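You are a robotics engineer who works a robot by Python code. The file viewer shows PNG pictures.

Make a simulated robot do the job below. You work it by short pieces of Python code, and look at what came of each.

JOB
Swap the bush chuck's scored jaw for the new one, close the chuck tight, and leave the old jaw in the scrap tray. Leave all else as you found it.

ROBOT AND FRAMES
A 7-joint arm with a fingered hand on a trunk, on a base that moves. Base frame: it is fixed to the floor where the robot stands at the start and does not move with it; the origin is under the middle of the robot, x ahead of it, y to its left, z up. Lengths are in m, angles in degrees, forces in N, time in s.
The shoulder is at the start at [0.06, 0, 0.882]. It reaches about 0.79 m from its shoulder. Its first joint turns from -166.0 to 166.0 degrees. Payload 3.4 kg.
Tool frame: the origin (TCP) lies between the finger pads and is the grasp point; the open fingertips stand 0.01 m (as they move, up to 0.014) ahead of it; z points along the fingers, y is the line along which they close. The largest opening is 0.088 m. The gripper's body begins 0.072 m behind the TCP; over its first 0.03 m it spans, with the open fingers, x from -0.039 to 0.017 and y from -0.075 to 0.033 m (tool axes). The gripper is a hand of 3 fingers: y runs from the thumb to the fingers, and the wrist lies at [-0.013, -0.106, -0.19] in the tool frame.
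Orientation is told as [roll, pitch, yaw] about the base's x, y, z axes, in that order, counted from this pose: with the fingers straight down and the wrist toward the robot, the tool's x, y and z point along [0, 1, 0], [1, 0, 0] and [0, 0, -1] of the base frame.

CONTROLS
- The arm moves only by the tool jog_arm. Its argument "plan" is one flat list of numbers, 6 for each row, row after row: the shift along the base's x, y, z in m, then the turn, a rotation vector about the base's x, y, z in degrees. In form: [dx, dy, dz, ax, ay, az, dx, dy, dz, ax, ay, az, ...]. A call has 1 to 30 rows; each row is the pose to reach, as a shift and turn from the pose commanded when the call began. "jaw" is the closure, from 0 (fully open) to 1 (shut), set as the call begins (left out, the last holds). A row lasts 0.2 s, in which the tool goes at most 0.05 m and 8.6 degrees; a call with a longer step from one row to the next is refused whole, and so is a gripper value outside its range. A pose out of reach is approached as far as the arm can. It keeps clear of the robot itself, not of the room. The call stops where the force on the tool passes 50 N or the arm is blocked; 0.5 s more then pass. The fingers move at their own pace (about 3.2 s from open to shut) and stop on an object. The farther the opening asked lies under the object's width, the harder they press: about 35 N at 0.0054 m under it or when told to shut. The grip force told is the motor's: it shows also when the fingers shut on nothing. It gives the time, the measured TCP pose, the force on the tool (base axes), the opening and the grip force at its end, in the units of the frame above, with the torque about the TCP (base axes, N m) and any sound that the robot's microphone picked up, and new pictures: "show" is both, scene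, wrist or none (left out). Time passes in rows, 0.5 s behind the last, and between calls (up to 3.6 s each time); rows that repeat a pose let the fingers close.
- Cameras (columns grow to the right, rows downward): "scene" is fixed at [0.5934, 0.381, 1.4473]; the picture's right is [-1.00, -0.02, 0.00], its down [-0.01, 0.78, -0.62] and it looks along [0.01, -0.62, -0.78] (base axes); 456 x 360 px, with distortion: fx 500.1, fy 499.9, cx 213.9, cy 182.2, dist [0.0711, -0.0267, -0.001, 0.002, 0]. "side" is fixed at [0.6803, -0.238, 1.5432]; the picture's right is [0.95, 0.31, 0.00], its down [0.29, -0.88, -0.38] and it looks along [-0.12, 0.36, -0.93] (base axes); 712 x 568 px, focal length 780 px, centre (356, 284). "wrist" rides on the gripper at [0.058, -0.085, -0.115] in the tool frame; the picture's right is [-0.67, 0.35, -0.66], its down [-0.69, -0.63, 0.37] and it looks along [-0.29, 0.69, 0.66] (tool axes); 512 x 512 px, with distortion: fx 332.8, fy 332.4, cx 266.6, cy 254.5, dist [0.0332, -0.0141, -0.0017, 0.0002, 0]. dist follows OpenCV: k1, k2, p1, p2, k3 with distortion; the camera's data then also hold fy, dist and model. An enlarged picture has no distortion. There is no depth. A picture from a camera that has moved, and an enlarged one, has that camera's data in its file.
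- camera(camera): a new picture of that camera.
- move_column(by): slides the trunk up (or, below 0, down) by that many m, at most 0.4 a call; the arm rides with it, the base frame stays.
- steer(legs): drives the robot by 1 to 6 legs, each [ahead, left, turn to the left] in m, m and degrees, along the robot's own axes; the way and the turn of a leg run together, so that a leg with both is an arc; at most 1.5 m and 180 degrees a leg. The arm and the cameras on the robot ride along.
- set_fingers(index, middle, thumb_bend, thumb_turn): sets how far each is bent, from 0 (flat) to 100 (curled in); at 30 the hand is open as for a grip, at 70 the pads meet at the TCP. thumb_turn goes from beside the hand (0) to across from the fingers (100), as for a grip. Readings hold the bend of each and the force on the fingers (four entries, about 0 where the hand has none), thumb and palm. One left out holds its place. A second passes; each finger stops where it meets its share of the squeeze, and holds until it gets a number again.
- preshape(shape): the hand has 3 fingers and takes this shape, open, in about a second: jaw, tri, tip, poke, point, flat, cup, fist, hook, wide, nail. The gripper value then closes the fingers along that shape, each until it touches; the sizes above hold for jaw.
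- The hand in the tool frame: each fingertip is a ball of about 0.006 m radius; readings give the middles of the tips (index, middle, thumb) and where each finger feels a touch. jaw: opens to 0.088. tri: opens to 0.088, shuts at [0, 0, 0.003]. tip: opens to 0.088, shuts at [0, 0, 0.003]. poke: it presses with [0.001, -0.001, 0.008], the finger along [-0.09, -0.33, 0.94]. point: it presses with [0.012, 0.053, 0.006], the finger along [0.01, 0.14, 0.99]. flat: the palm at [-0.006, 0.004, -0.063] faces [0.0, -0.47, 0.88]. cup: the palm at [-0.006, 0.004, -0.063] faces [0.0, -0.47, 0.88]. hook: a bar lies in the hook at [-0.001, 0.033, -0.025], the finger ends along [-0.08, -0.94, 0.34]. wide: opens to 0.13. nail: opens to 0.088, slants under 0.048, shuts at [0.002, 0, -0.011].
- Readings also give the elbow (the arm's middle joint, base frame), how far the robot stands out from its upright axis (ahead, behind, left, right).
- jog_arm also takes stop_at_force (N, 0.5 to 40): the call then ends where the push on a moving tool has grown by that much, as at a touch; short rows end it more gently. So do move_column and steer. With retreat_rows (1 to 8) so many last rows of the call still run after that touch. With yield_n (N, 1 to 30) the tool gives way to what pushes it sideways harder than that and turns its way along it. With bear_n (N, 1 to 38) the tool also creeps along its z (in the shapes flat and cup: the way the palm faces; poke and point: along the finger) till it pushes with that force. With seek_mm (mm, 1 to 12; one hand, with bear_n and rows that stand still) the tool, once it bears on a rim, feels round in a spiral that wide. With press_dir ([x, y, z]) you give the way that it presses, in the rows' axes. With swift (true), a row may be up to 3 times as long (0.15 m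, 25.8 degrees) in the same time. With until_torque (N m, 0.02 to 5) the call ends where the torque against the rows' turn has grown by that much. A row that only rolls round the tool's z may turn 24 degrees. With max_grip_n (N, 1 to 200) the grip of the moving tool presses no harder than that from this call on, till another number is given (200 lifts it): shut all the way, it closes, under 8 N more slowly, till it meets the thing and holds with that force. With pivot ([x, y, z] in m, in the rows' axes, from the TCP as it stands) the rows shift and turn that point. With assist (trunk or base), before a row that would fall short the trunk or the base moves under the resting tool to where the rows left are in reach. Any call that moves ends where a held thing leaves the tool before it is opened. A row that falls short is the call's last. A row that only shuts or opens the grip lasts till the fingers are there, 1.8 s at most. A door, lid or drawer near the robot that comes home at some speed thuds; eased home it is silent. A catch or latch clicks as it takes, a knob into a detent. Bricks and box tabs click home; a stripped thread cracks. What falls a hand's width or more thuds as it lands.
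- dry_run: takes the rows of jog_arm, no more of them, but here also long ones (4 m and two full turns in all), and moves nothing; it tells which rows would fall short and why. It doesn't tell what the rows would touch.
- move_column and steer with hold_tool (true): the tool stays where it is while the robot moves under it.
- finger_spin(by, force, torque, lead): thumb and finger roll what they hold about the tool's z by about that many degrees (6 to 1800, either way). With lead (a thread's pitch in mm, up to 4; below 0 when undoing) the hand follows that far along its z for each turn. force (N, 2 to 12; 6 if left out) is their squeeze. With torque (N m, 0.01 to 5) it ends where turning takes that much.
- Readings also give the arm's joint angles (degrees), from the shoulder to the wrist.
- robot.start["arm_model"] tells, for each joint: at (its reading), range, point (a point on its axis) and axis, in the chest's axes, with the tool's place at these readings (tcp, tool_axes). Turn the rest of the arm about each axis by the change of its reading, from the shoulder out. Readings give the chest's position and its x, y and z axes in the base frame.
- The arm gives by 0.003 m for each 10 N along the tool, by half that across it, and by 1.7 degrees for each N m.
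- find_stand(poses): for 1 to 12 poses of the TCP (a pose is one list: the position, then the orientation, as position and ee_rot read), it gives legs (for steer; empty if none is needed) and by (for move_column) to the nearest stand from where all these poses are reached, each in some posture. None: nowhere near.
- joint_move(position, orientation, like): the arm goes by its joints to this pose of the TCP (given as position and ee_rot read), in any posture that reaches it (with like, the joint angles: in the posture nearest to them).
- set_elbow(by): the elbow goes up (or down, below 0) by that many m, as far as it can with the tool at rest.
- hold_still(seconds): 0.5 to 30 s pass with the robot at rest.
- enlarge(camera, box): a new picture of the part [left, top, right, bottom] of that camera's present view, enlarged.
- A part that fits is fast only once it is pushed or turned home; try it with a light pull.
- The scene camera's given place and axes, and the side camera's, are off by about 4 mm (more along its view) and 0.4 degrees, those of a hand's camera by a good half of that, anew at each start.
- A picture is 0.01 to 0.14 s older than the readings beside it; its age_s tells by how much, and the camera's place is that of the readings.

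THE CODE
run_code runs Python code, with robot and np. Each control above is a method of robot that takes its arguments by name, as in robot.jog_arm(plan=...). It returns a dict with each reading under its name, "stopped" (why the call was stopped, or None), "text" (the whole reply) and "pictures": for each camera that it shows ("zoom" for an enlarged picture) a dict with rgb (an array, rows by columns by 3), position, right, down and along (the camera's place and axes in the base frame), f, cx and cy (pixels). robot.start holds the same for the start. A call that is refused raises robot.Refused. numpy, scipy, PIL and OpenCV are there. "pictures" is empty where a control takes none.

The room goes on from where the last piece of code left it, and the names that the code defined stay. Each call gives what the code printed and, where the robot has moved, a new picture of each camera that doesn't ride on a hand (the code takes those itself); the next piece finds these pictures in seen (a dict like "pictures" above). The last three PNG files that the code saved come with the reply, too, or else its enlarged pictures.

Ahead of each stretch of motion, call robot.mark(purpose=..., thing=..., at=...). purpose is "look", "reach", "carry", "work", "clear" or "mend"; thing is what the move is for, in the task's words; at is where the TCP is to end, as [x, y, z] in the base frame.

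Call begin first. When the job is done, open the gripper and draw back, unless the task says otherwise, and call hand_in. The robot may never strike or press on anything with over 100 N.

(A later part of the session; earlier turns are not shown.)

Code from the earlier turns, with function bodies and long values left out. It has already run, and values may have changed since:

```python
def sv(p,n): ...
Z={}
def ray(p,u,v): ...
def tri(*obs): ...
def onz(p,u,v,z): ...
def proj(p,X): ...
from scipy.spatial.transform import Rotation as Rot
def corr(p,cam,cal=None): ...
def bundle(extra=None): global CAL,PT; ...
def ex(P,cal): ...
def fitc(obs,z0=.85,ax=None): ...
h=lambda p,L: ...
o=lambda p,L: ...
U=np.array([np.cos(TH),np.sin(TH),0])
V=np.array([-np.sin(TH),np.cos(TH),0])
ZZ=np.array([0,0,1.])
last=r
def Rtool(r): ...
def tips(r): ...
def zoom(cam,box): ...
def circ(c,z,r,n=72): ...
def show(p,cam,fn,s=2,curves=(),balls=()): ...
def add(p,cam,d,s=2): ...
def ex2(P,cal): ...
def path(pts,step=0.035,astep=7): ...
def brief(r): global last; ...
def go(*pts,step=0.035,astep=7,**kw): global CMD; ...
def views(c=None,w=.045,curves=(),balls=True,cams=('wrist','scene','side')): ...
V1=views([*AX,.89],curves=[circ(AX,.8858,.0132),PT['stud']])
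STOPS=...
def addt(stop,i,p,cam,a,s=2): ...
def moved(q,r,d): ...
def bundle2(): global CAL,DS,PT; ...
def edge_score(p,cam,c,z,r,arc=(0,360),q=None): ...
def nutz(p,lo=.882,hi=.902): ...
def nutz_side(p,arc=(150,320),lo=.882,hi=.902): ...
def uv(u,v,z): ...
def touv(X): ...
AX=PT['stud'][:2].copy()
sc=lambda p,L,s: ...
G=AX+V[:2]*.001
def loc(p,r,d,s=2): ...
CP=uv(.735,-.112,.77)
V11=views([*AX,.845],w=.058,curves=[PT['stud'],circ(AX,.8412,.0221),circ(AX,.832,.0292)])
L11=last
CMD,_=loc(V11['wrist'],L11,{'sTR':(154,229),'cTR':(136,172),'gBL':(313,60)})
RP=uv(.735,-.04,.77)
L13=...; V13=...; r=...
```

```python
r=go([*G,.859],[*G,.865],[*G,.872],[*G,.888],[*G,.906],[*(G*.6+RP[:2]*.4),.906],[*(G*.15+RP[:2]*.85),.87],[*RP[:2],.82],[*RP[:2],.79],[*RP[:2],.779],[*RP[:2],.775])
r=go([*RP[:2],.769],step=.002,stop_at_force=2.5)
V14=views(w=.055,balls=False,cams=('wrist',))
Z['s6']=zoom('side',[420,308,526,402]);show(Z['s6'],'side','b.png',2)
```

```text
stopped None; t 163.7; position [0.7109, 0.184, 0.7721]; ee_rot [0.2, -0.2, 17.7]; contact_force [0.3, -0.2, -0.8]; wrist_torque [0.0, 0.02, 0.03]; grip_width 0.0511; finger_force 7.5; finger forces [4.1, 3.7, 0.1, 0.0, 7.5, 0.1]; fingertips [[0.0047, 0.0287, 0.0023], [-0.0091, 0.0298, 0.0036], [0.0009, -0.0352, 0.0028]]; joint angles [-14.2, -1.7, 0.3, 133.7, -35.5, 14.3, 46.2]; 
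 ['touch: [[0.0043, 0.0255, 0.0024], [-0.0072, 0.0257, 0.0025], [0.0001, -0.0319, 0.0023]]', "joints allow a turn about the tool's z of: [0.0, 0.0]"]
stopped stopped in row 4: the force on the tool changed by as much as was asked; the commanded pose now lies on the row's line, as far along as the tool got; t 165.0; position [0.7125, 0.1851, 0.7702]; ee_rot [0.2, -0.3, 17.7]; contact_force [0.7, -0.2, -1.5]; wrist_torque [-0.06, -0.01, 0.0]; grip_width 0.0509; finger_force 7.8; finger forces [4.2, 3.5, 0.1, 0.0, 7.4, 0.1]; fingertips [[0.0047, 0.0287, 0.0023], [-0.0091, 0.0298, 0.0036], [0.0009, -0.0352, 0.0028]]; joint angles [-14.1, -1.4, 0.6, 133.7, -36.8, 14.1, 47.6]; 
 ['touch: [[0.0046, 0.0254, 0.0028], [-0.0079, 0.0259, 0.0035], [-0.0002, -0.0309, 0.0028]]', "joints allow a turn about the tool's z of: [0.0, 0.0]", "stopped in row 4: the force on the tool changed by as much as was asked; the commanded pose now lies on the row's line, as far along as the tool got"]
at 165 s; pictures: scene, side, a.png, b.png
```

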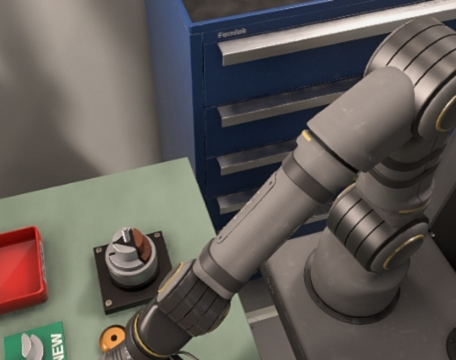

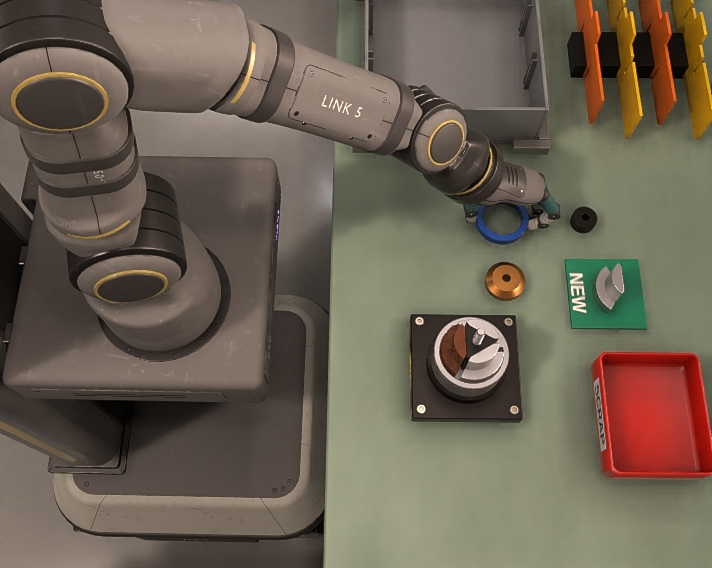

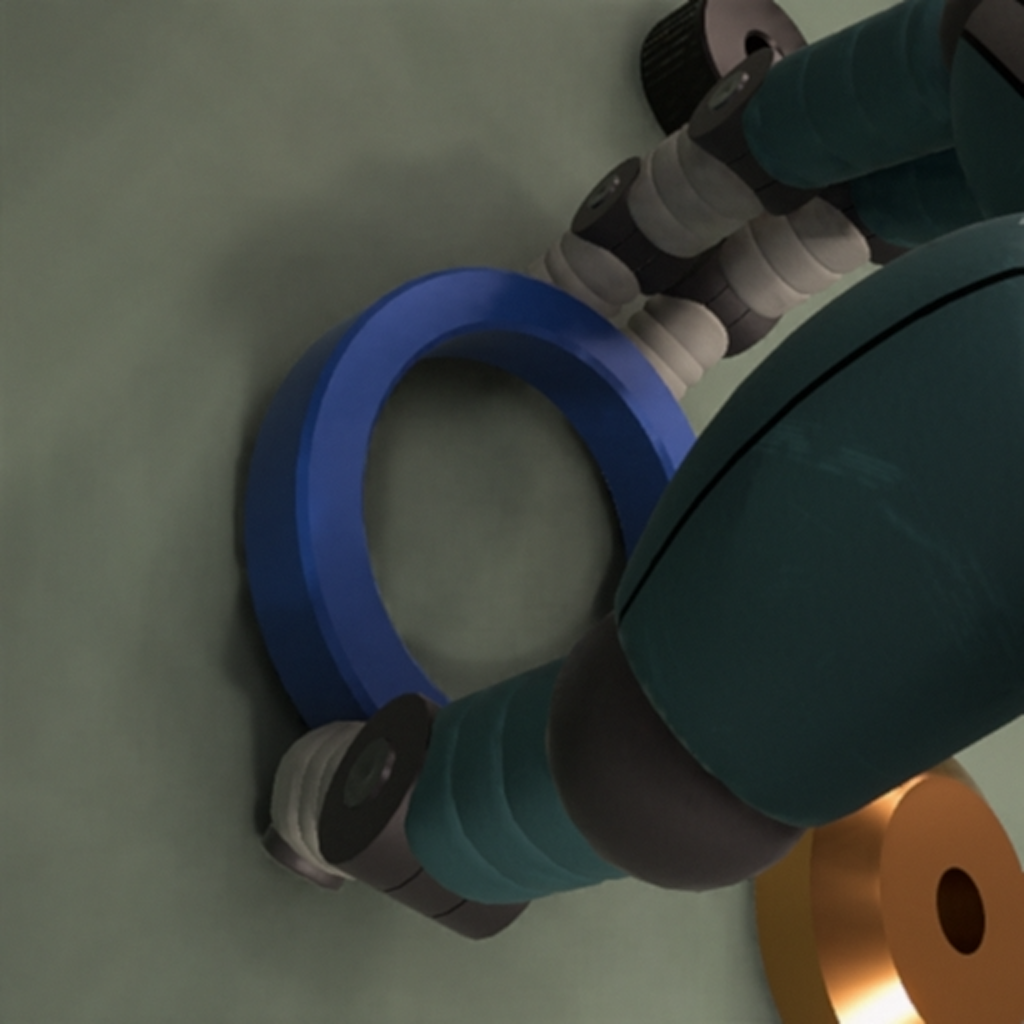

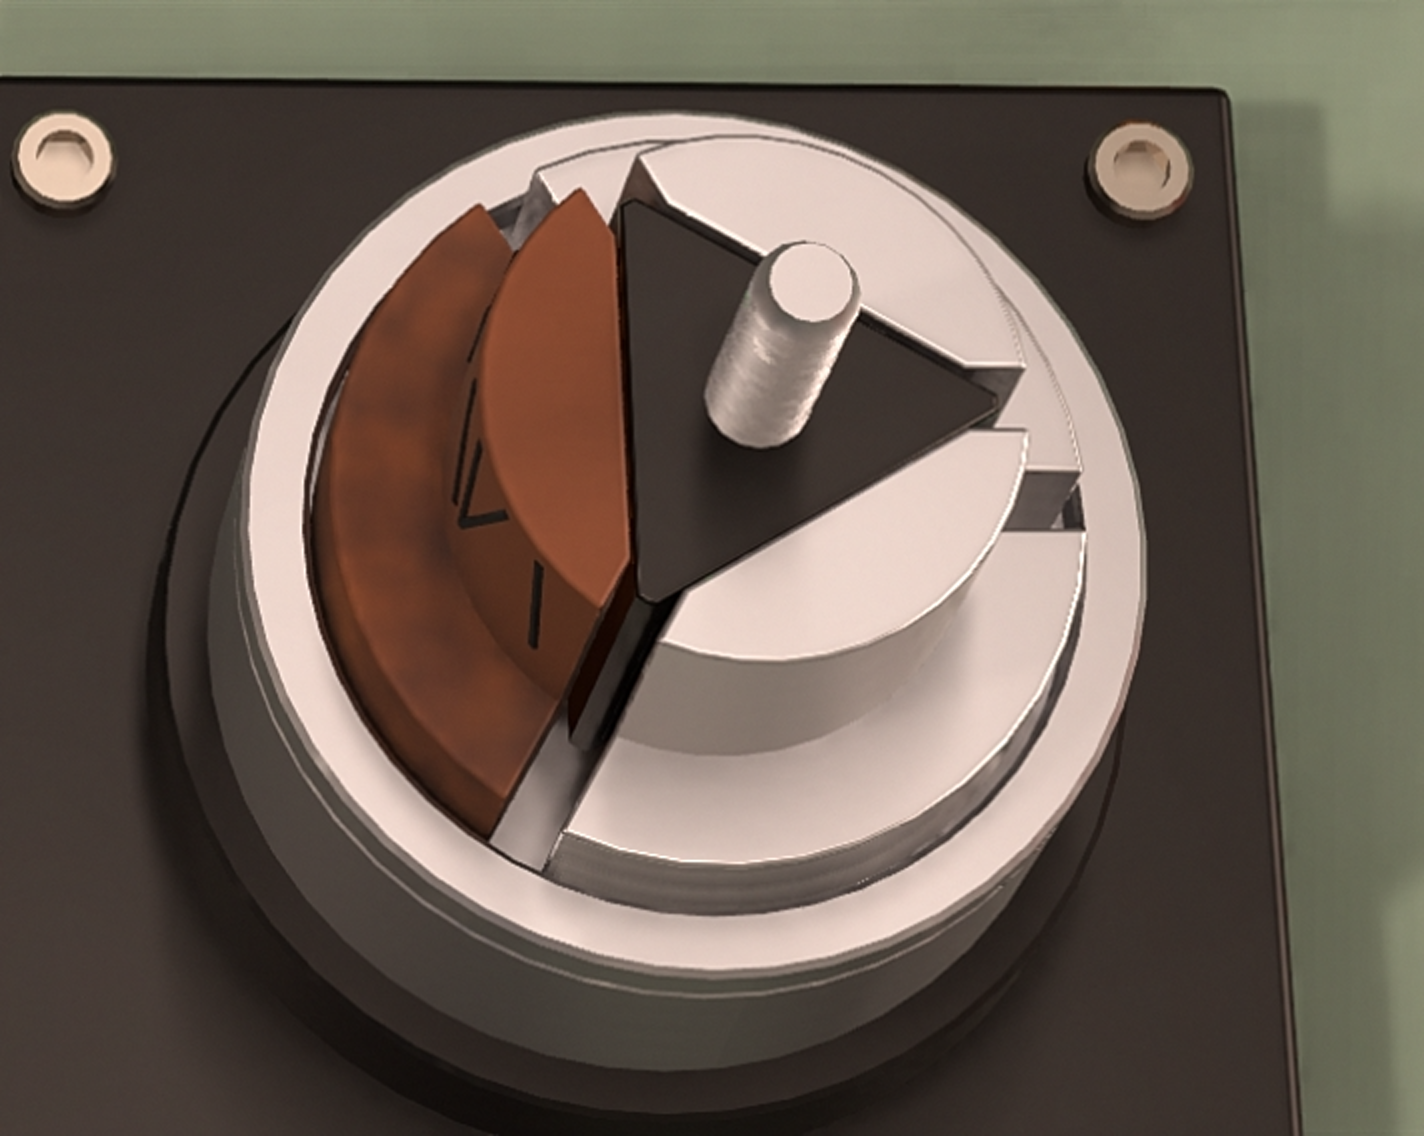

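```python
S6=corr(Z['s6'],'side');A3=np.array([*AX,0])
def rel(X): return touv(np.array(X)-A3)*1000
def pz(q,a,z,s=2): return onz(q,(a[0]+.5)/s-.5,(a[1]+.5)/s-.5,z)
def px(q,a,s=2): return (q,(a[0]+.5)/s-.5,(a[1]+.5)/s-.5)
C13=corr(V13['scene'],'scene');_,W13=loc(V13['wrist'],L13,{'sTR':(112,170),'cTR':(90,102)})
for k,obs in {'old foot L':[px(S6,(481,204)),px(C13,(626,533)),px(W13,(155,539))],'nb foot L':[px(S6,(538,173)),px(C13,(600,556)),px(W13,(158,485))],
 'old top L':[px(S6,(581,187)),px(C13,(562,393)),px(W13,(396,484))],'old top R':[px(S6,(599,608)),px(C13,(513,200))],'old in L':[px(S6,(614,237)),px(C13,(541,375)),px(W13,(441,491))],'old in R':[px(S6,(629,558)),px(C13,(503,230))],
 'core L':[px(S6,(627,200)),px(C13,(533,402)),px(W13,(417,458))],'core R':[px(S6,(648,601)),px(C13,(490,216))],'core B':[px(S6,(999,405)),px(C13,(316,356)),px(W13,(645,357))]}.items():
    X,e=tri(*obs);print(k,rel(X),[float(np.linalg.norm(x).round(1)) for x in e])
for k,a in {'oldR':(514,790),'nbR':(565,829),'oldL':(481,204),'nbL':(538,173),'old out':(330,480)}.items(): print(k,rel(pz(S6,a,.832)))
print('rim in',fitc([px(S6,a) for a in [(720,915),(304,520),(492,840),(1085,560)]]+[px(C13,a) for a in [(470,646),(699,440),(620,585)]]+[px(W13,a) for a in [(95,560),(170,780)]],.82))
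print('rim out',fitc([px(S6,a) for a in [(720,968),(249,510),(1141,540),(680,115)]]+[px(C13,a) for a in [(470,677),(730,440)]]+[px(W13,a) for a in [(48,570),(130,830)]],.82))
J0=A3-U*.0195
CMD=np.array([*RP[:2],.7703])
pts=[[*RP[:2],.80],[*RP[:2],.87],[*(RP[:2]*.8+J0[:2]*.2),.905,0,0,-15],[*J0[:2],.905,0,0,-85],[*J0[:2],.87,0,0,-90],[*J0[:2],.832,0,0,-90]]
def dry(pts,step=.035,astep=8):
    pl=path([list(np.array(p[:3])-CMD)+list(p[3:]) for p in pts],step,astep);d=robot.dry_run(plan=pl);print(len(pl)//6,d['text']);return 'every row' in d['text']
dry(pts)
print('middle DIP',touv(tri(px(corr(V1['scene'],'scene'),(380,162)),px(corr(V1['wrist'],'wrist'),(880,385)))[0]-[0.7182,0.0072,0.905]))
```

```text
true TCP [0.7181 0.008  0.8507] uv rel axis [0.0002 0.0018 0.8507] d [0.0006 0.0004 0.0004] [ 0.0087 -0.0099 -0.0093]
old foot L [-17.0595  24.2746 830.1701] [0.1, 0.1, 0.0]
nb foot L [-12.6871  26.937  830.2327] [0.2, 0.1, 0.1]
old top L [-12.8142  16.5349 856.8131] [0.0, 0.2, 0.2]
old top R [-12.5511 -16.8935 856.3683] [0.1, 0.1]
old in L [-10.4606  12.662  856.6961] [0.1, 0.1, 0.1]
old in R [-10.152  -12.7546 855.8237] [0.0, 0.0]
core L [ -8.9165  15.894  855.7349] [0.3, 0.2, 0.0]
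core R [ -8.8179 -15.9555 855.299 ] [0.0, 0.0]
core B [ 18.5056  -0.0493 855.6325] [0.1, 0.1, 0.1]
oldR [-16.4145 -24.3409 832.    ]
nbR [-12.5732 -27.4025 832.    ]
oldL [-17.3686  23.6653 832.    ]
nbL [-12.7456  26.3348 832.    ]
old out [-29.9974   0.585  832.    ]
rim in (array([0.8214, 0.031 ]), array([ 0.2, -0. , -0.5,  0. ,  0.3,  0.1, -0.3,  0.4, -0.2]))
rim out (array([0.8203, 0.0355]), array([-0.3, -0.3,  0.2,  0. , -0. , -0.1, -0.1,  0.5]))
18 every row is in reach
fingertips at the last pose, as now bent (base frame): [[0.713, -0.025, 0.828], [0.7, -0.03, 0.828], [0.689, 0.035, 0.829]]
middle DIP [ 0.0034 -0.0036  0.0241]
at 165 s; pictures: scene, side
```

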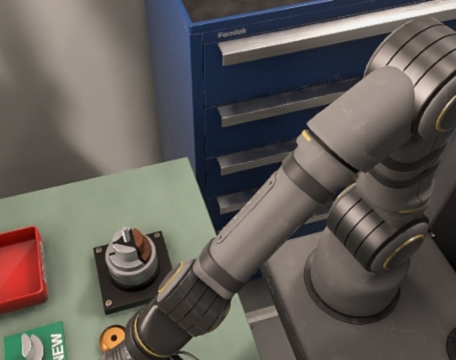

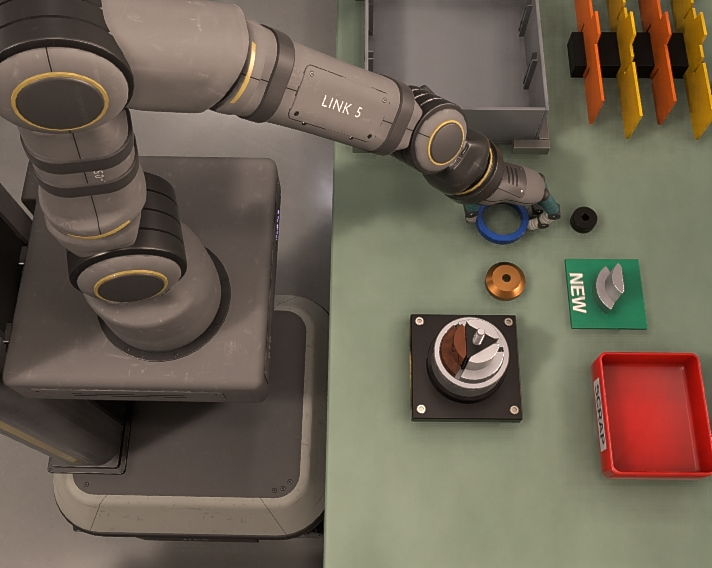

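```python
RC=Rot.identity()
def ori(yaw=0,tilt=0): return Rot.from_rotvec(V*tilt,degrees=True)*Rot.from_rotvec(ZZ*yaw,degrees=True)
def gor(*pts,test=False,**kw):
    global RC
    P=[];R=RC
    for p in pts:
        if isinstance(p,tuple): X,R=p
        else: X=p
        P.append([*X,*(R*RC.inv()).as_rotvec(degrees=True)])
    if test: return dry(P,kw.get('step',.035),kw.get('astep',7))
    r=go(*P,**kw)
    if not r['stopped']: RC=R
    return r
def at(X,z): return np.array([X[0],X[1],z])
robot.mark(purpose='clear',thing="bush chuck's ring",at=[*map(float,RP[:2]),.80])
r=go(CMD+[0,0,.0003],jaw=0.2)
robot.mark(purpose='reach',thing="scored jaw",at=[*map(float,J0[:2]),.831])
pts=[at(RP,.795),at(RP,.86),(at(RP*.8+J0*.2,.905),ori(-15,0)),(at(J0,.905),ori(-90,-10))]
if gor(*pts,test=True):
    r=gor(*pts)
    r=robot.preshape(shape='tip');brief(r)
    r=gor(at(J0,.885),at(J0,.87),at(J0,.855),jaw=0.27)
    V15=views(at(J0,.845),w=.06);L15=last
```

```text
stopped None; t 166.2; position [0.7122, 0.1861, 0.7716]; ee_rot [0.2, -0.3, 17.7]; contact_force [-0.1, 0.1, 0.3]; wrist_torque [0.0, -0.01, 0.02]; grip_width 0.0694; finger_force 0.0; finger forces [0.0, 0.0, 0.0, 0.0, 0.1, 0.0]; fingertips [[0.0046, 0.0419, 0.0026], [-0.0087, 0.0407, 0.0027], [0.0006, -0.0428, 0.0021]]; joint angles [-14.2, -1.4, 0.6, 133.6, -36.6, 14.3, 47.5]; 
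 ["joints allow a turn about the tool's z of: [0.0, 0.0]"]
17 every row is in reach
fingertips at the last pose, as now bent (base frame): [[0.717, -0.036, 0.902], [0.704, -0.04, 0.9], [0.687, 0.043, 0.902]]
stopped None; t 170.2; position [0.6996, 0.0011, 0.9025]; ee_rot [10.3, 0.1, -72.3]; contact_force [0.3, 0.3, 0.2]; wrist_torque [0.0, 0.02, -0.05]; grip_width 0.0695; finger_force 0.0; finger forces [0.0, 0.1, 0.0, 0.0, 0.0, 0.0]; fingertips [[0.0046, 0.0419, 0.0026], [-0.0087, 0.0407, 0.0027], [-0.0003, -0.0417, 0.0016]]; joint angles [10.1, -17.2, 12.0, 123.0, -36.3, 69.2, 106.6]; 
 ["joints allow a turn about the tool's z of: [90.0, -50.0]"]
stopped None; t 171.1; position [0.6996, 0.001, 0.9024]; ee_rot [10.3, 0.0, -72.4]; contact_force [-1.3, 0.1, -0.1]; wrist_torque [0.0, 0.02, 0.0]; grip_width 0.0857; finger_force 0.1; finger forces [0.1, 0.0, 0.0, 0.0, 0.0, 0.0]; fingertips [[0.0006, 0.0481, 0.0008], [-0.0077, -0.0024, -0.0383], [-0.0005, -0.0499, 0.0008]]; joint angles [10.1, -17.1, 12.0, 123.0, -36.3, 69.2, 106.6]; 
 []
stopped None; t 172.4; position [0.6978, 0.0024, 0.8535]; ee_rot [10.3, 0.0, -72.4]; contact_force [-0.1, 0.1, 0.6]; wrist_torque [-0.03, 0.01, 0.04]; grip_width 0.073; finger_force 0.1; finger forces [0.1, 0.0, 0.0, 0.1, 0.0, 0.1]; fingertips [[0.0001, 0.0388, 0.0046], [-0.0086, -0.0041, -0.0398], [0.0002, -0.036, 0.0028]]; joint angles [10.6, -14.5, 13.3, 129.9, -39.2, 62.2, 113.8]; 
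 ["joints allow a turn about the tool's z of: [90.0, -60.0]"]
at 173 s; pictures: scene, side, a.png, b.png, c.png
```

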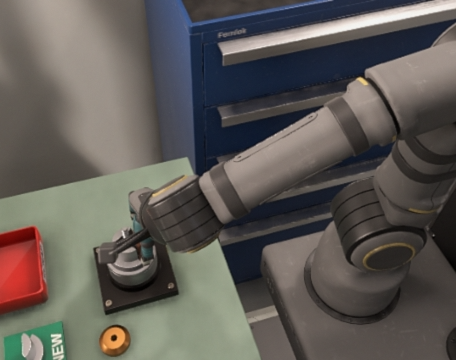

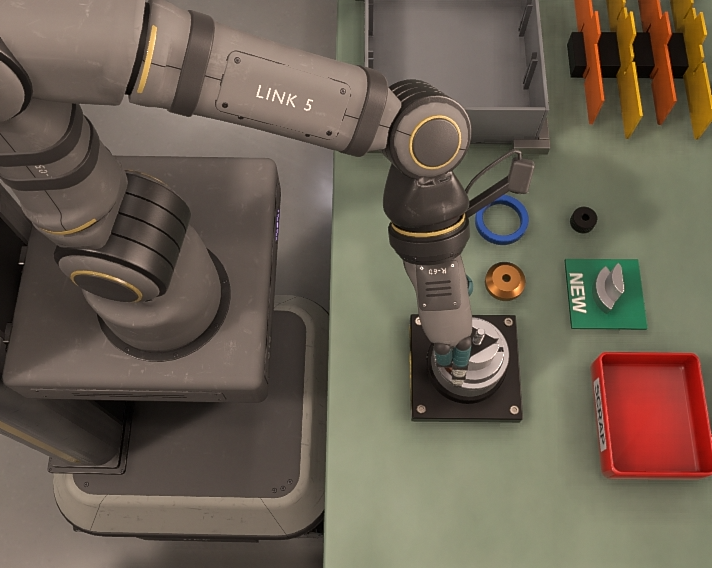

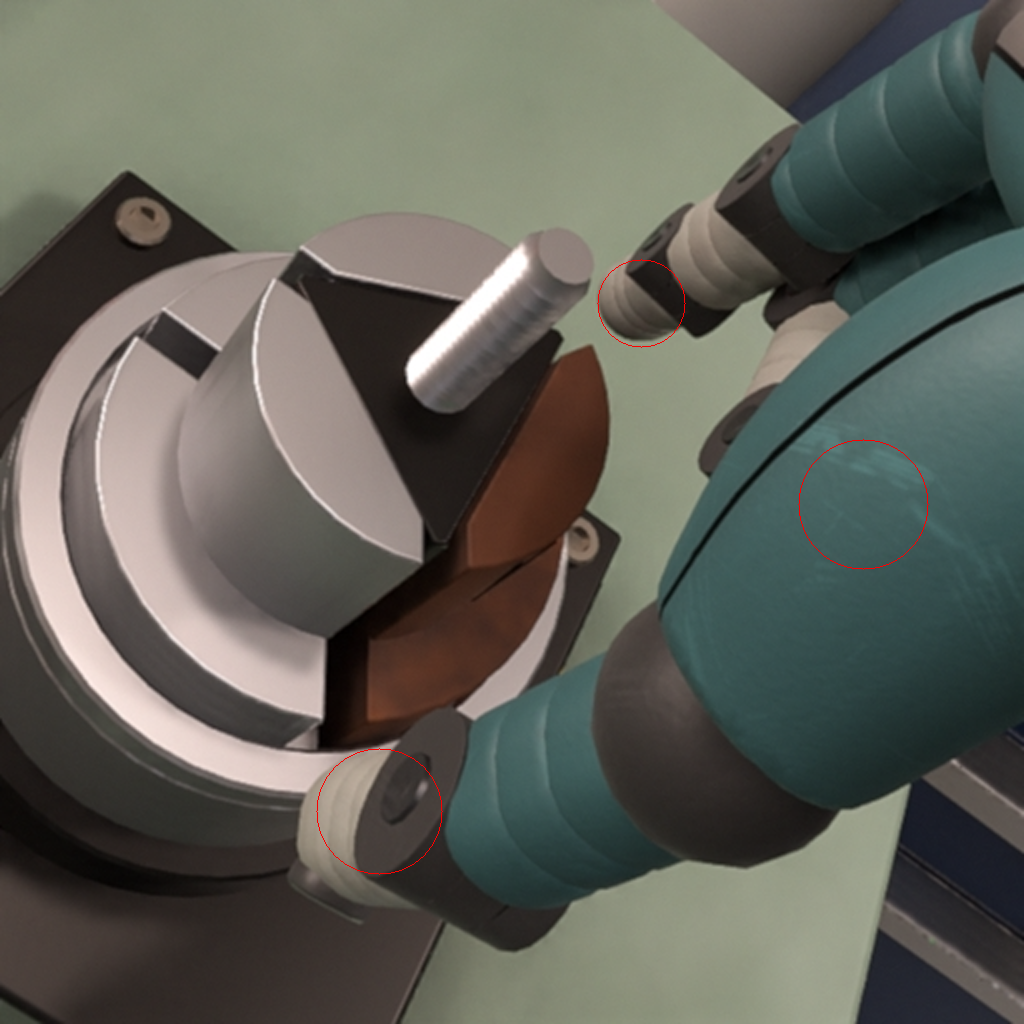

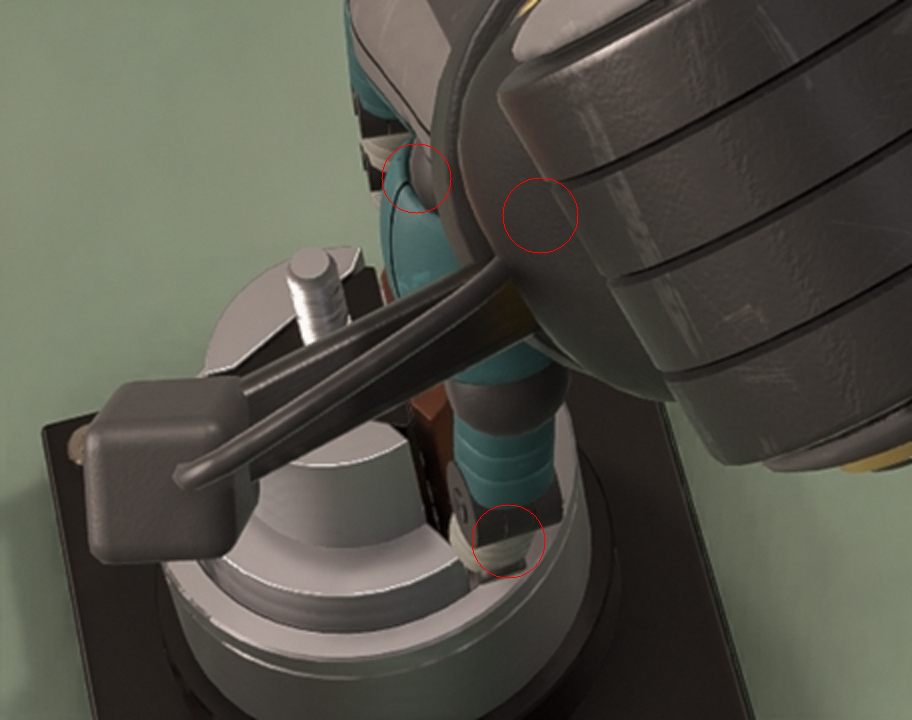

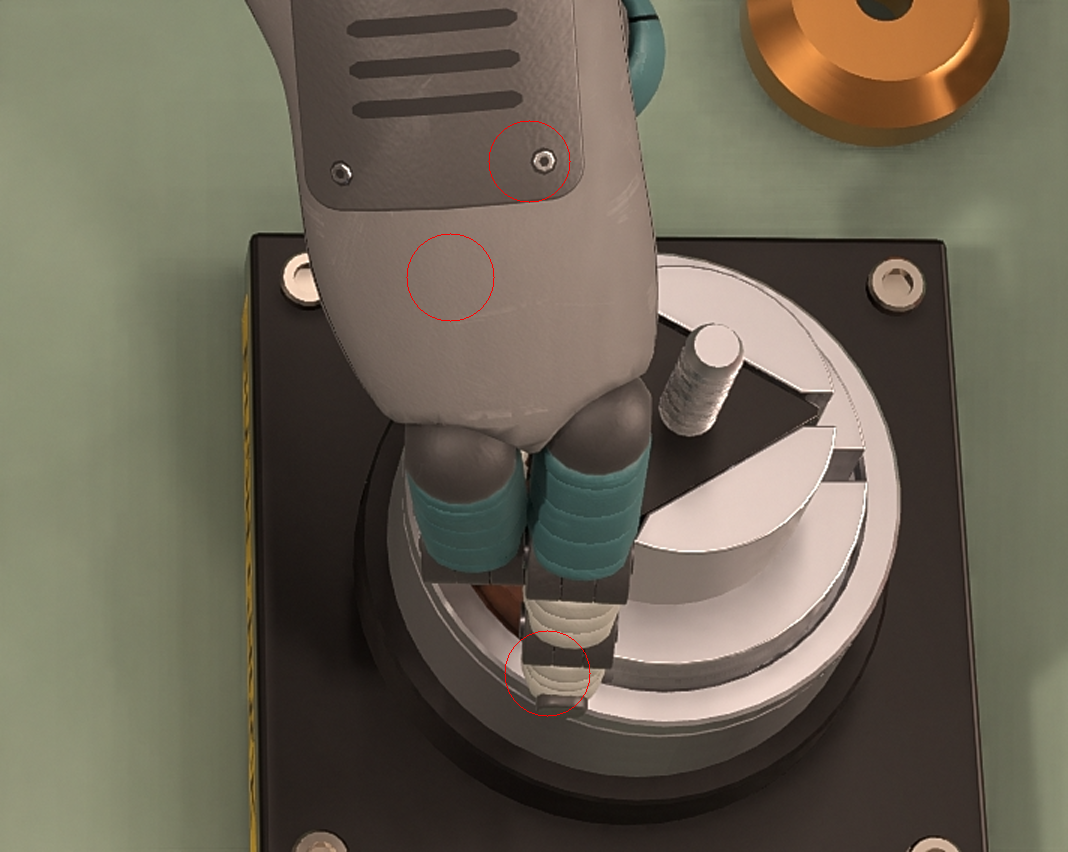

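```python
STOPS[4]=L15;V15['wrist']['stop']=4
add(V15['wrist'],'wrist',{'stud':(565,258),'sBR':(143,220),'cBR':(128,171),'cBL':(620,538),'oTL':(468,567),'oTR':(592,345),'oFL':(368,721),'coreL':(438,543),'coreB':(302,283)})
add(Z['s6'],'side',{'oTL':(581,187),'oTR':(599,608),'oFL':(481,204),'coreL':(627,200),'coreB':(999,405),'stud':(811,282)})
add(V13['scene'],'scene',{'oTL':(562,393),'oTR':(513,200),'oFL':(626,533),'coreL':(533,402),'coreB':(316,356)})
bundle2();AX=PT['stud'][:2].copy();A3=np.array([*AX,0]);print(PT['stud'])
for k in ['oTL','oTR','oFL','coreL','coreB']: print(k,rel(PT[k]))
P=np.array(L15['position'])+DS[4][:3];print('TCP',rel(P),'cmd',rel(CMD))
print('index',rel(pz(corr(V15['side'],'side'),(563,672),.851,1.5)),'thumb',rel(pz(corr(V15['scene'],'scene'),(491,535),.851)))
W15=moved(corr(V15['wrist'],'wrist'),L15,DS[4])
print(rel(tri(px(W15,(640,300)),px(corr(V15['side'],'side'),(563,670),1.5))[0]),rel(tri(px(W15,(367,832)),px(corr(V15['scene'],'scene'),(491,535)))[0]))
```

```text
cost 59.747239120977305 244
{'side': array([ 0.0019,  0.0017,  0.0014, -0.0009, -0.0009, -0.0017]), 'scene': array([ 0.0015, -0.0029, -0.0028,  0.0032,  0.0017,  0.0029]), 'wrist': array([0.0017, 0.0007, 0.0011, 0.0015, 0.0004, 0.    ])}
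0 [ 0.2823 -0.2391  1.0089] [-0.0022  0.001  -0.0003] [ 0.1175 -0.066   0.1039]
1 [ 0.6646 -0.1715  1.0097] [-0.0003 -0.0009  0.0002] [-0.0335  0.1745  0.1179]
2 [0.7178 0.0069 0.9052] [0.0006 0.0002 0.0002] [ 0.0873 -0.096   0.0274]
3 [0.7144 0.0083 0.9058] [ 0.0003 -0.0005  0.0003] [-0.1515 -0.0087 -0.0926]
4 [0.6992 0.0032 0.8527] [ 0.0014  0.0008 -0.0008] [0.05   0.0094 0.0561]
[0.718  0.0059 0.8841]
oTL [-12.7217  16.5066 857.0455]
oTR [-12.6171 -16.9237 856.8769]
oFL [-17.1762  24.2618 830.6302]
coreL [ -8.9084  15.8721 855.9595]
coreB [ 18.3534  -0.1095 855.7132]
TCP [-18.8059   3.0488 852.7425] cmd [-19.0516   0.1285 855.    ]
index [-17.9199 -36.431  851.    ] thumb [-17.7485  36.7047 851.    ]
[-17.524  -35.5539 848.6974] [-16.5819  43.492  859.9634]
at 173 s; pictures: none, as the robot has not moved
```

```python
CMD=P.copy();J0=A3-U*.0202
r=gor(at(J0,.843),at(J0,.8322),step=.005,jaw=0.33,stop_at_force=3)
V16=views(at(J0,.835),w=.055);L16=last
```

```text
stopped None; t 175.1; position [0.6989, -0.0024, 0.8336]; ee_rot [10.3, 0.0, -72.4]; contact_force [0.3, -1.1, -0.7]; wrist_torque [0.03, 0.03, 0.02]; grip_width 0.06; finger_force 0.1; finger forces [0.0, 0.0, 0.0, 0.0, 0.0, 0.1]; fingertips [[-0.0002, 0.0346, 0.003], [-0.0086, -0.0041, -0.0398], [0.0002, -0.036, 0.0028]]; joint angles [11.2, -12.8, 13.4, 132.3, -41.1, 59.0, 116.7]; 
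 ["joints allow a turn about the tool's z of: [100.0, -40.0]"]
at 175 s; pictures: scene, side, a.png, b.png, c.png
```

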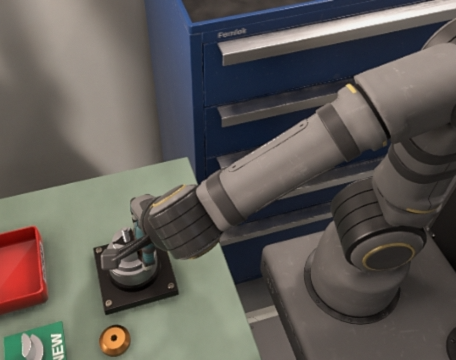

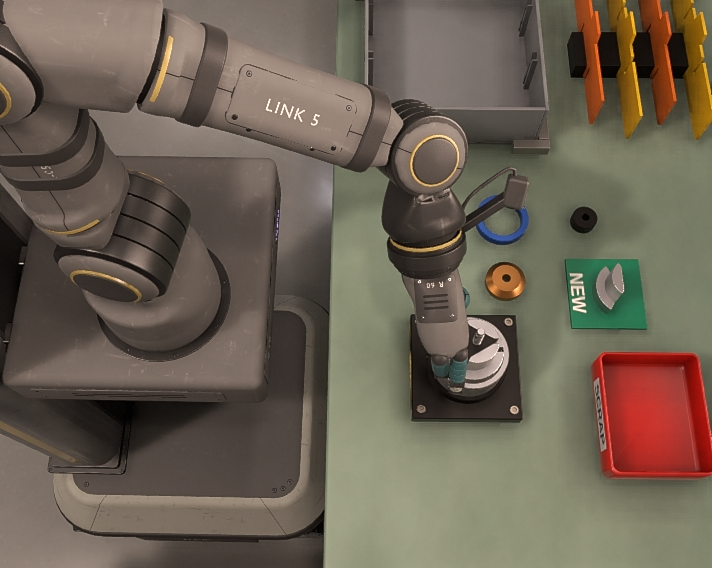

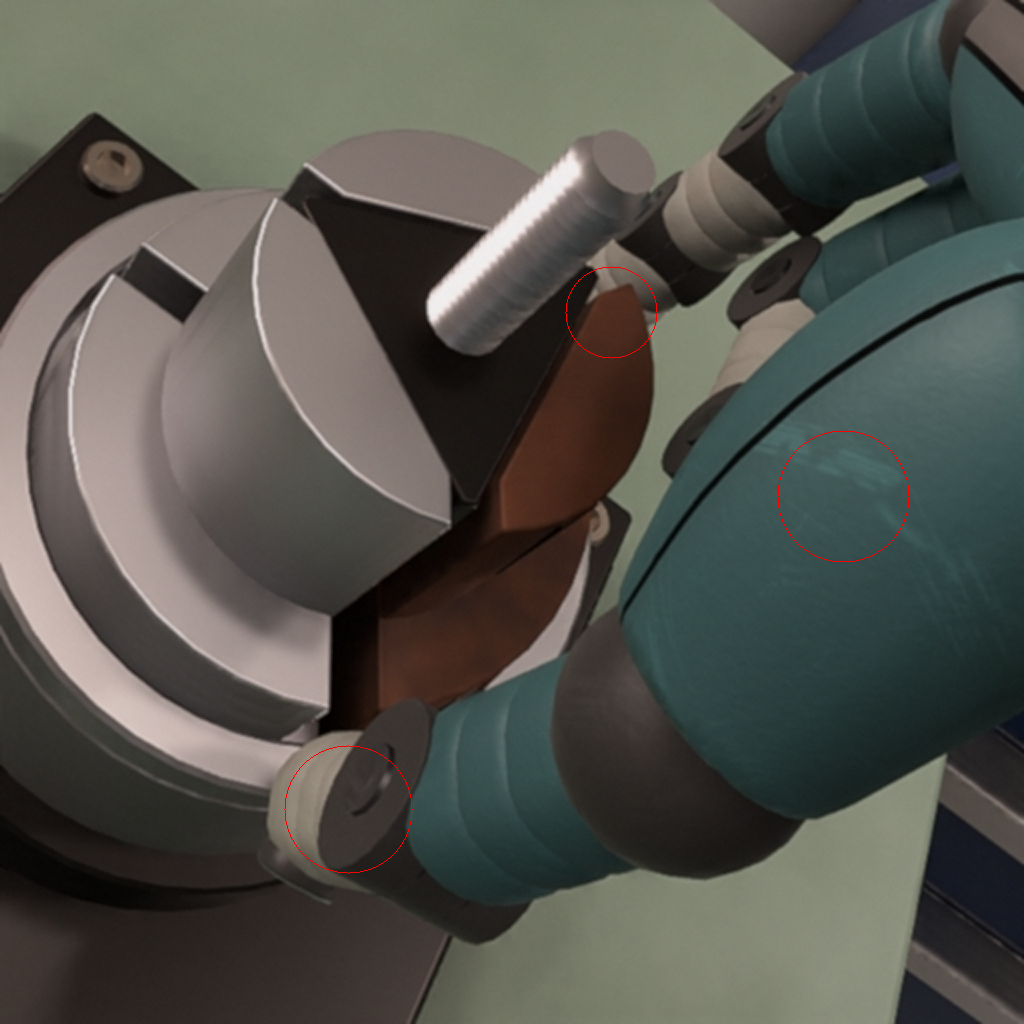

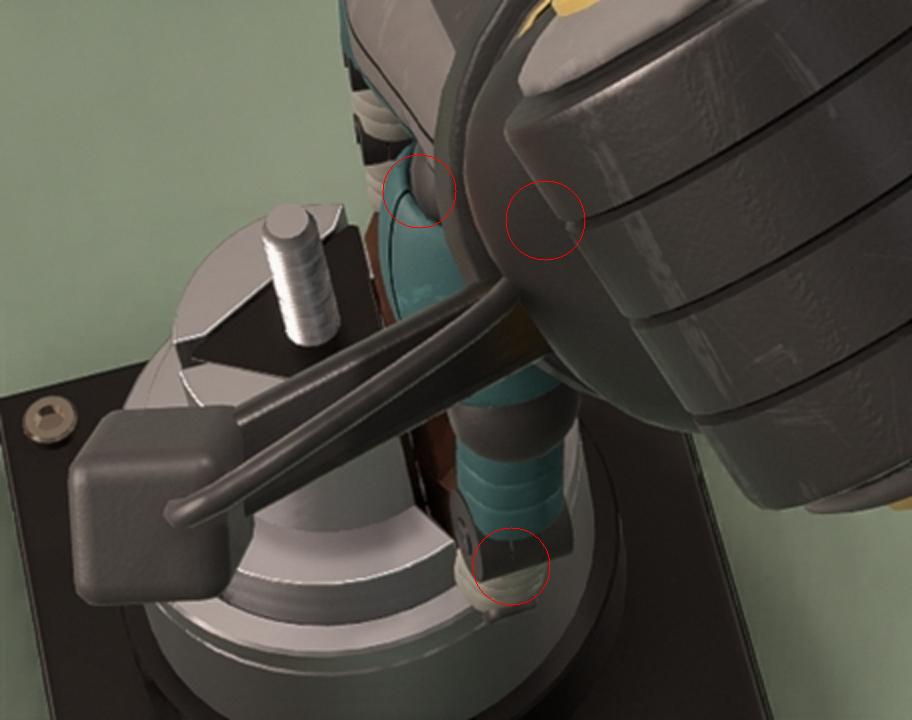

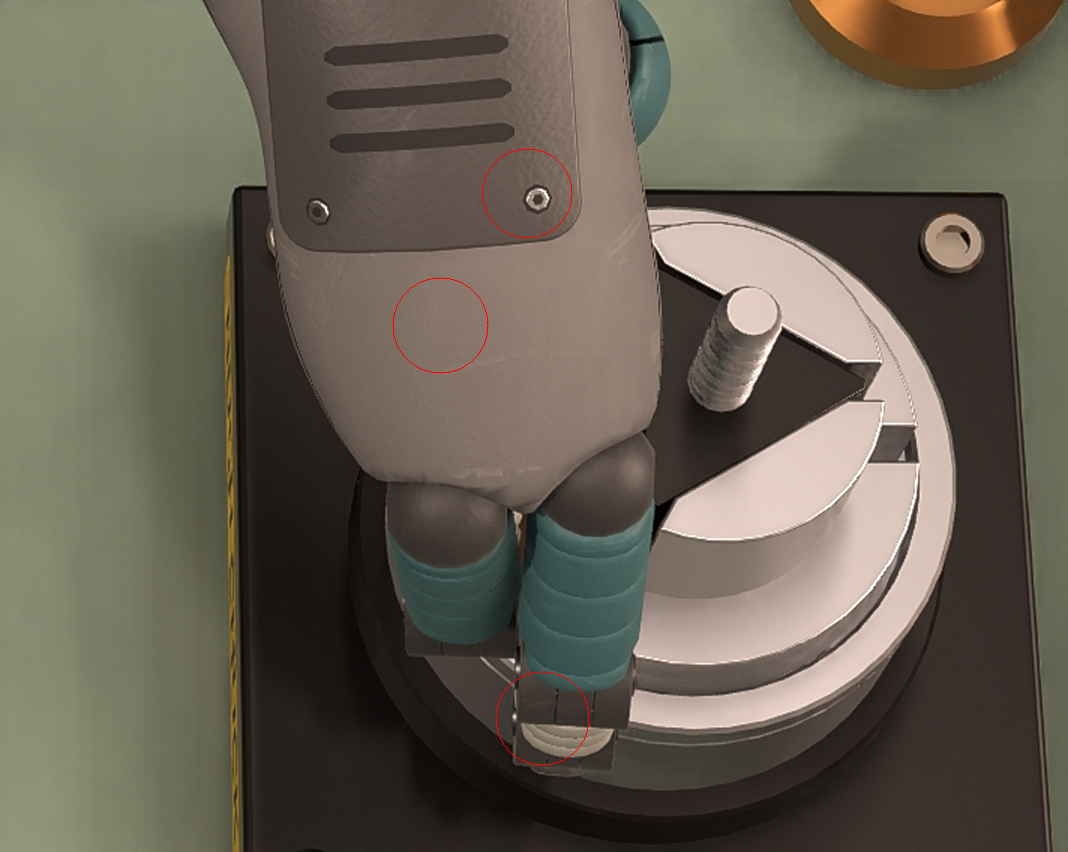

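```python
P,W16=loc(V16['wrist'],L16,{'stud':(624,162),'sBR':(113,166),'cBR':(96,113),'cBL':(630,517),'oTL':(501,535),'oTR':(632,284),'coreL':(470,502),'coreB':(305,204)})
print(rel(P));print([rel(t+P-L16['position']) for t in tips(L16)])
print('index',rel(pz(corr(V16['side'],'side'),(558,722),.829,1.5)),'thumb',rel(pz(corr(V16['scene'],'scene'),(500,570),.829)))
```

```text
true TCP [ 0.7    -0.002   0.8341] uv rel axis [-0.0196 -0.0021  0.8341] d [0.0011 0.0004 0.0005] [-0.0391  0.044   0.0377]
[-19.6186  -2.0633 834.0661]
[array([-19.279 , -36.6633, 831.0787]), array([-35.1964,   2.0367, 871.687 ]), array([-18.9212,  33.9367, 831.347 ])]
index [-18.1948 -36.8524 829.    ] thumb [-18.4494  32.9821 829.    ]
at 175 s; pictures: none, as the robot has not moved
```

```python
CMD=P.copy();T=at(A3-U*.0204-V*.0004,.8318)
r=gor(*[T]*5,jaw=1,max_grip_n=7)
V17=views(at(J0,.835),w=.055,balls=False);L17=last
```

```text
stopped None; t 176.7; position [0.698, -0.0013, 0.8317]; ee_rot [10.3, 0.0, -72.4]; contact_force [-1.9, -1.1, 0.2]; wrist_torque [0.01, 0.01, -0.02]; grip_width 0.042; finger_force 7.2; finger forces [4.3, 0.0, 0.1, 0.0, 3.8, 0.0]; fingertips [[-0.0011, 0.0265, 0.003], [-0.0081, -0.0033, -0.0421], [-0.0002, -0.0281, 0.0018]]; joint angles [11.0, -12.9, 13.7, 132.9, -41.1, 58.9, 117.3]; 
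 ['mean force: [-0.4, -0.25, -0.28]', 'touch: [[0.0015, 0.0229, 0.0027], -, [0.0021, -0.0244, 0.0035]]', "joints allow a turn about the tool's z of: [90.0, -40.0]"]
at 177 s; pictures: scene, side, a.png, b.png, c.png
```

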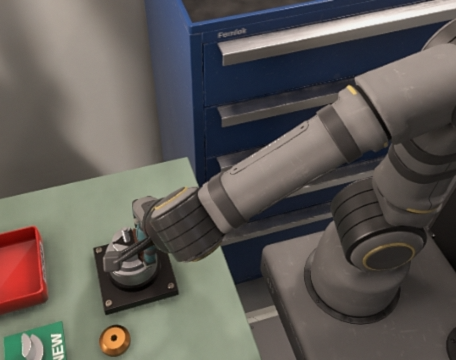

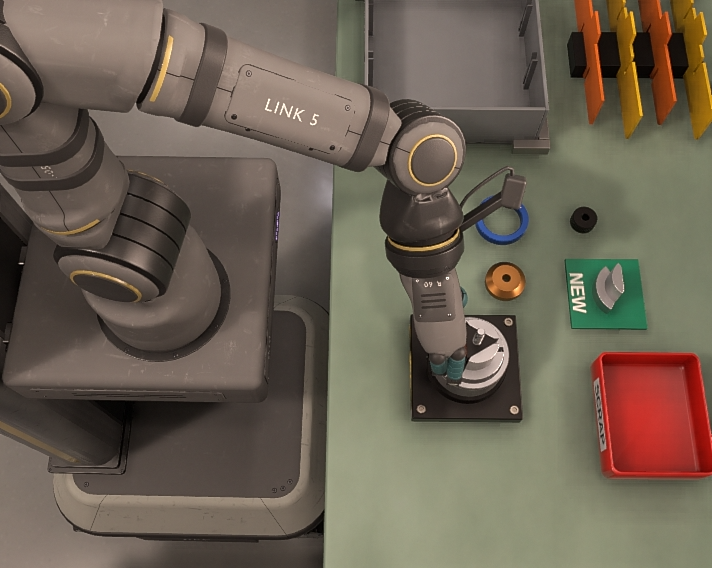

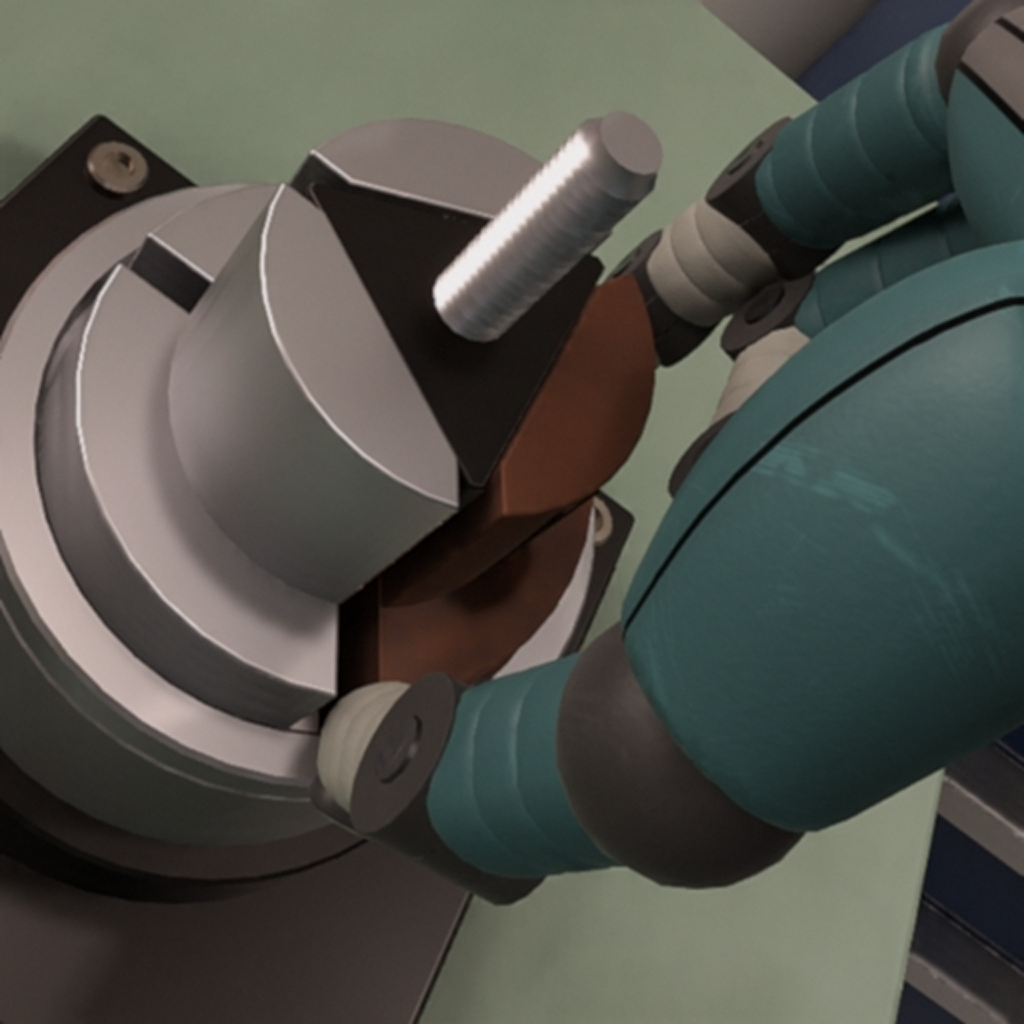

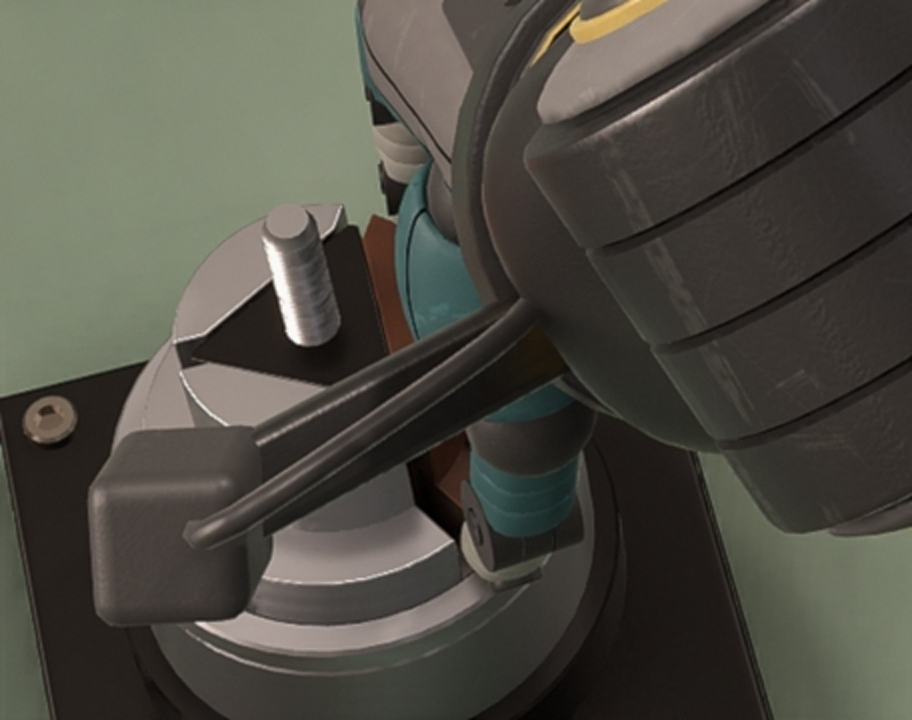

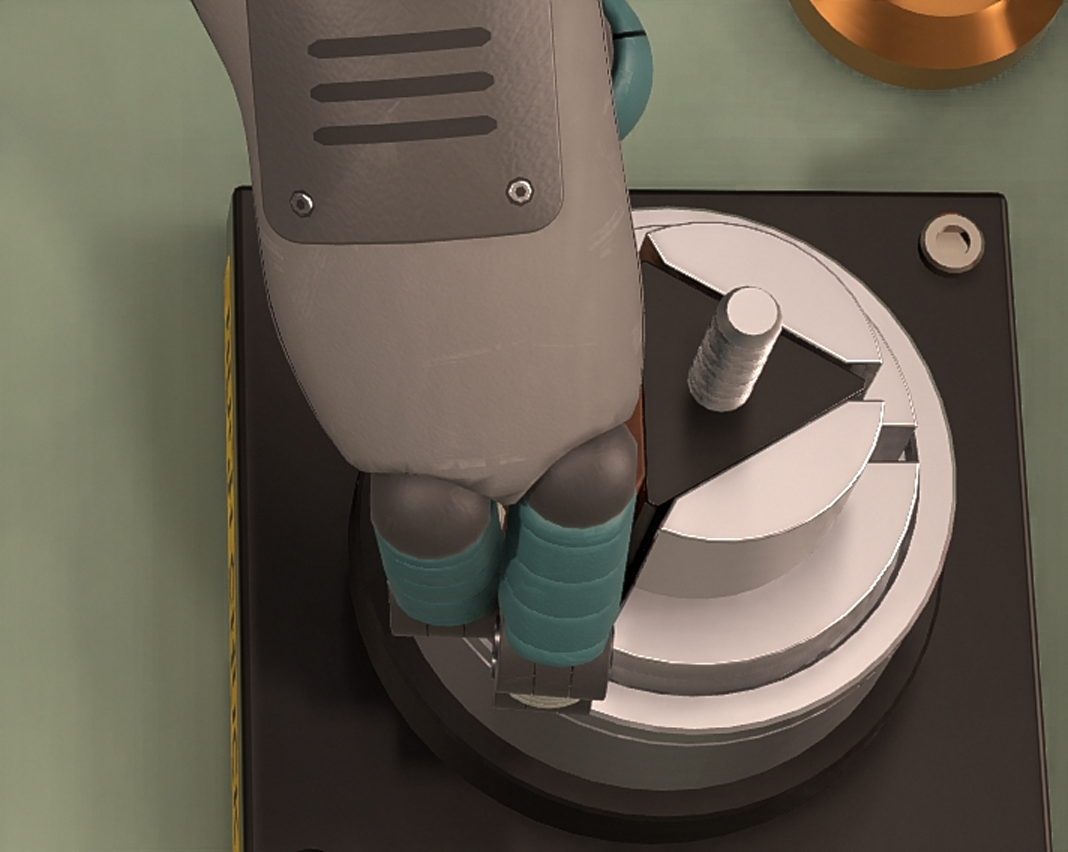

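```python
P17,W17=loc(V17['wrist'],L17,{'stud':(631,144),'sBR':(118,167),'cBR':(101,114),'cBL':(634,516),'coreL':(478,484),'coreB':(313,188)})
TP=uv(.872,-.262,.785)
robot.mark(purpose='carry',thing="scored jaw",at=[float(x) for x in TP])
r=gor(T+[0,0,.011],step=.003,stop_at_force=5)
V18=views(at(J0,.84),w=.055,balls=False);L18=last
```

```text
true TCP [0.6985 0.0008 0.832 ] uv rel axis [-0.0202  0.001   0.832 ] d [0.0005 0.0021 0.0003] [ 0.0327 -0.0596  0.0204]
stopped None; t 178.0; position [0.6962, -0.0003, 0.8416]; ee_rot [10.2, 0.1, -72.4]; contact_force [-3.5, -1.5, -2.5]; wrist_torque [0.0, 0.03, 0.02]; grip_width 0.0374; finger_force 6.8; finger forces [5.7, 0.0, 0.0, 0.0, 6.3, 0.0]; fingertips [[-0.001, 0.0249, 0.0028], [-0.0079, -0.0019, -0.0496], [-0.0021, -0.0267, 0.0024]]; joint angles [10.9, -13.9, 13.4, 131.8, -40.1, 60.4, 115.5]; 
 ['touch: [[0.0014, 0.0217, 0.0041], -, [0.0015, -0.0228, 0.0031]]', "joints allow a turn about the tool's z of: [90.0, -40.0]"]
at 178 s; pictures: scene, side, a.png, b.png, c.png
```

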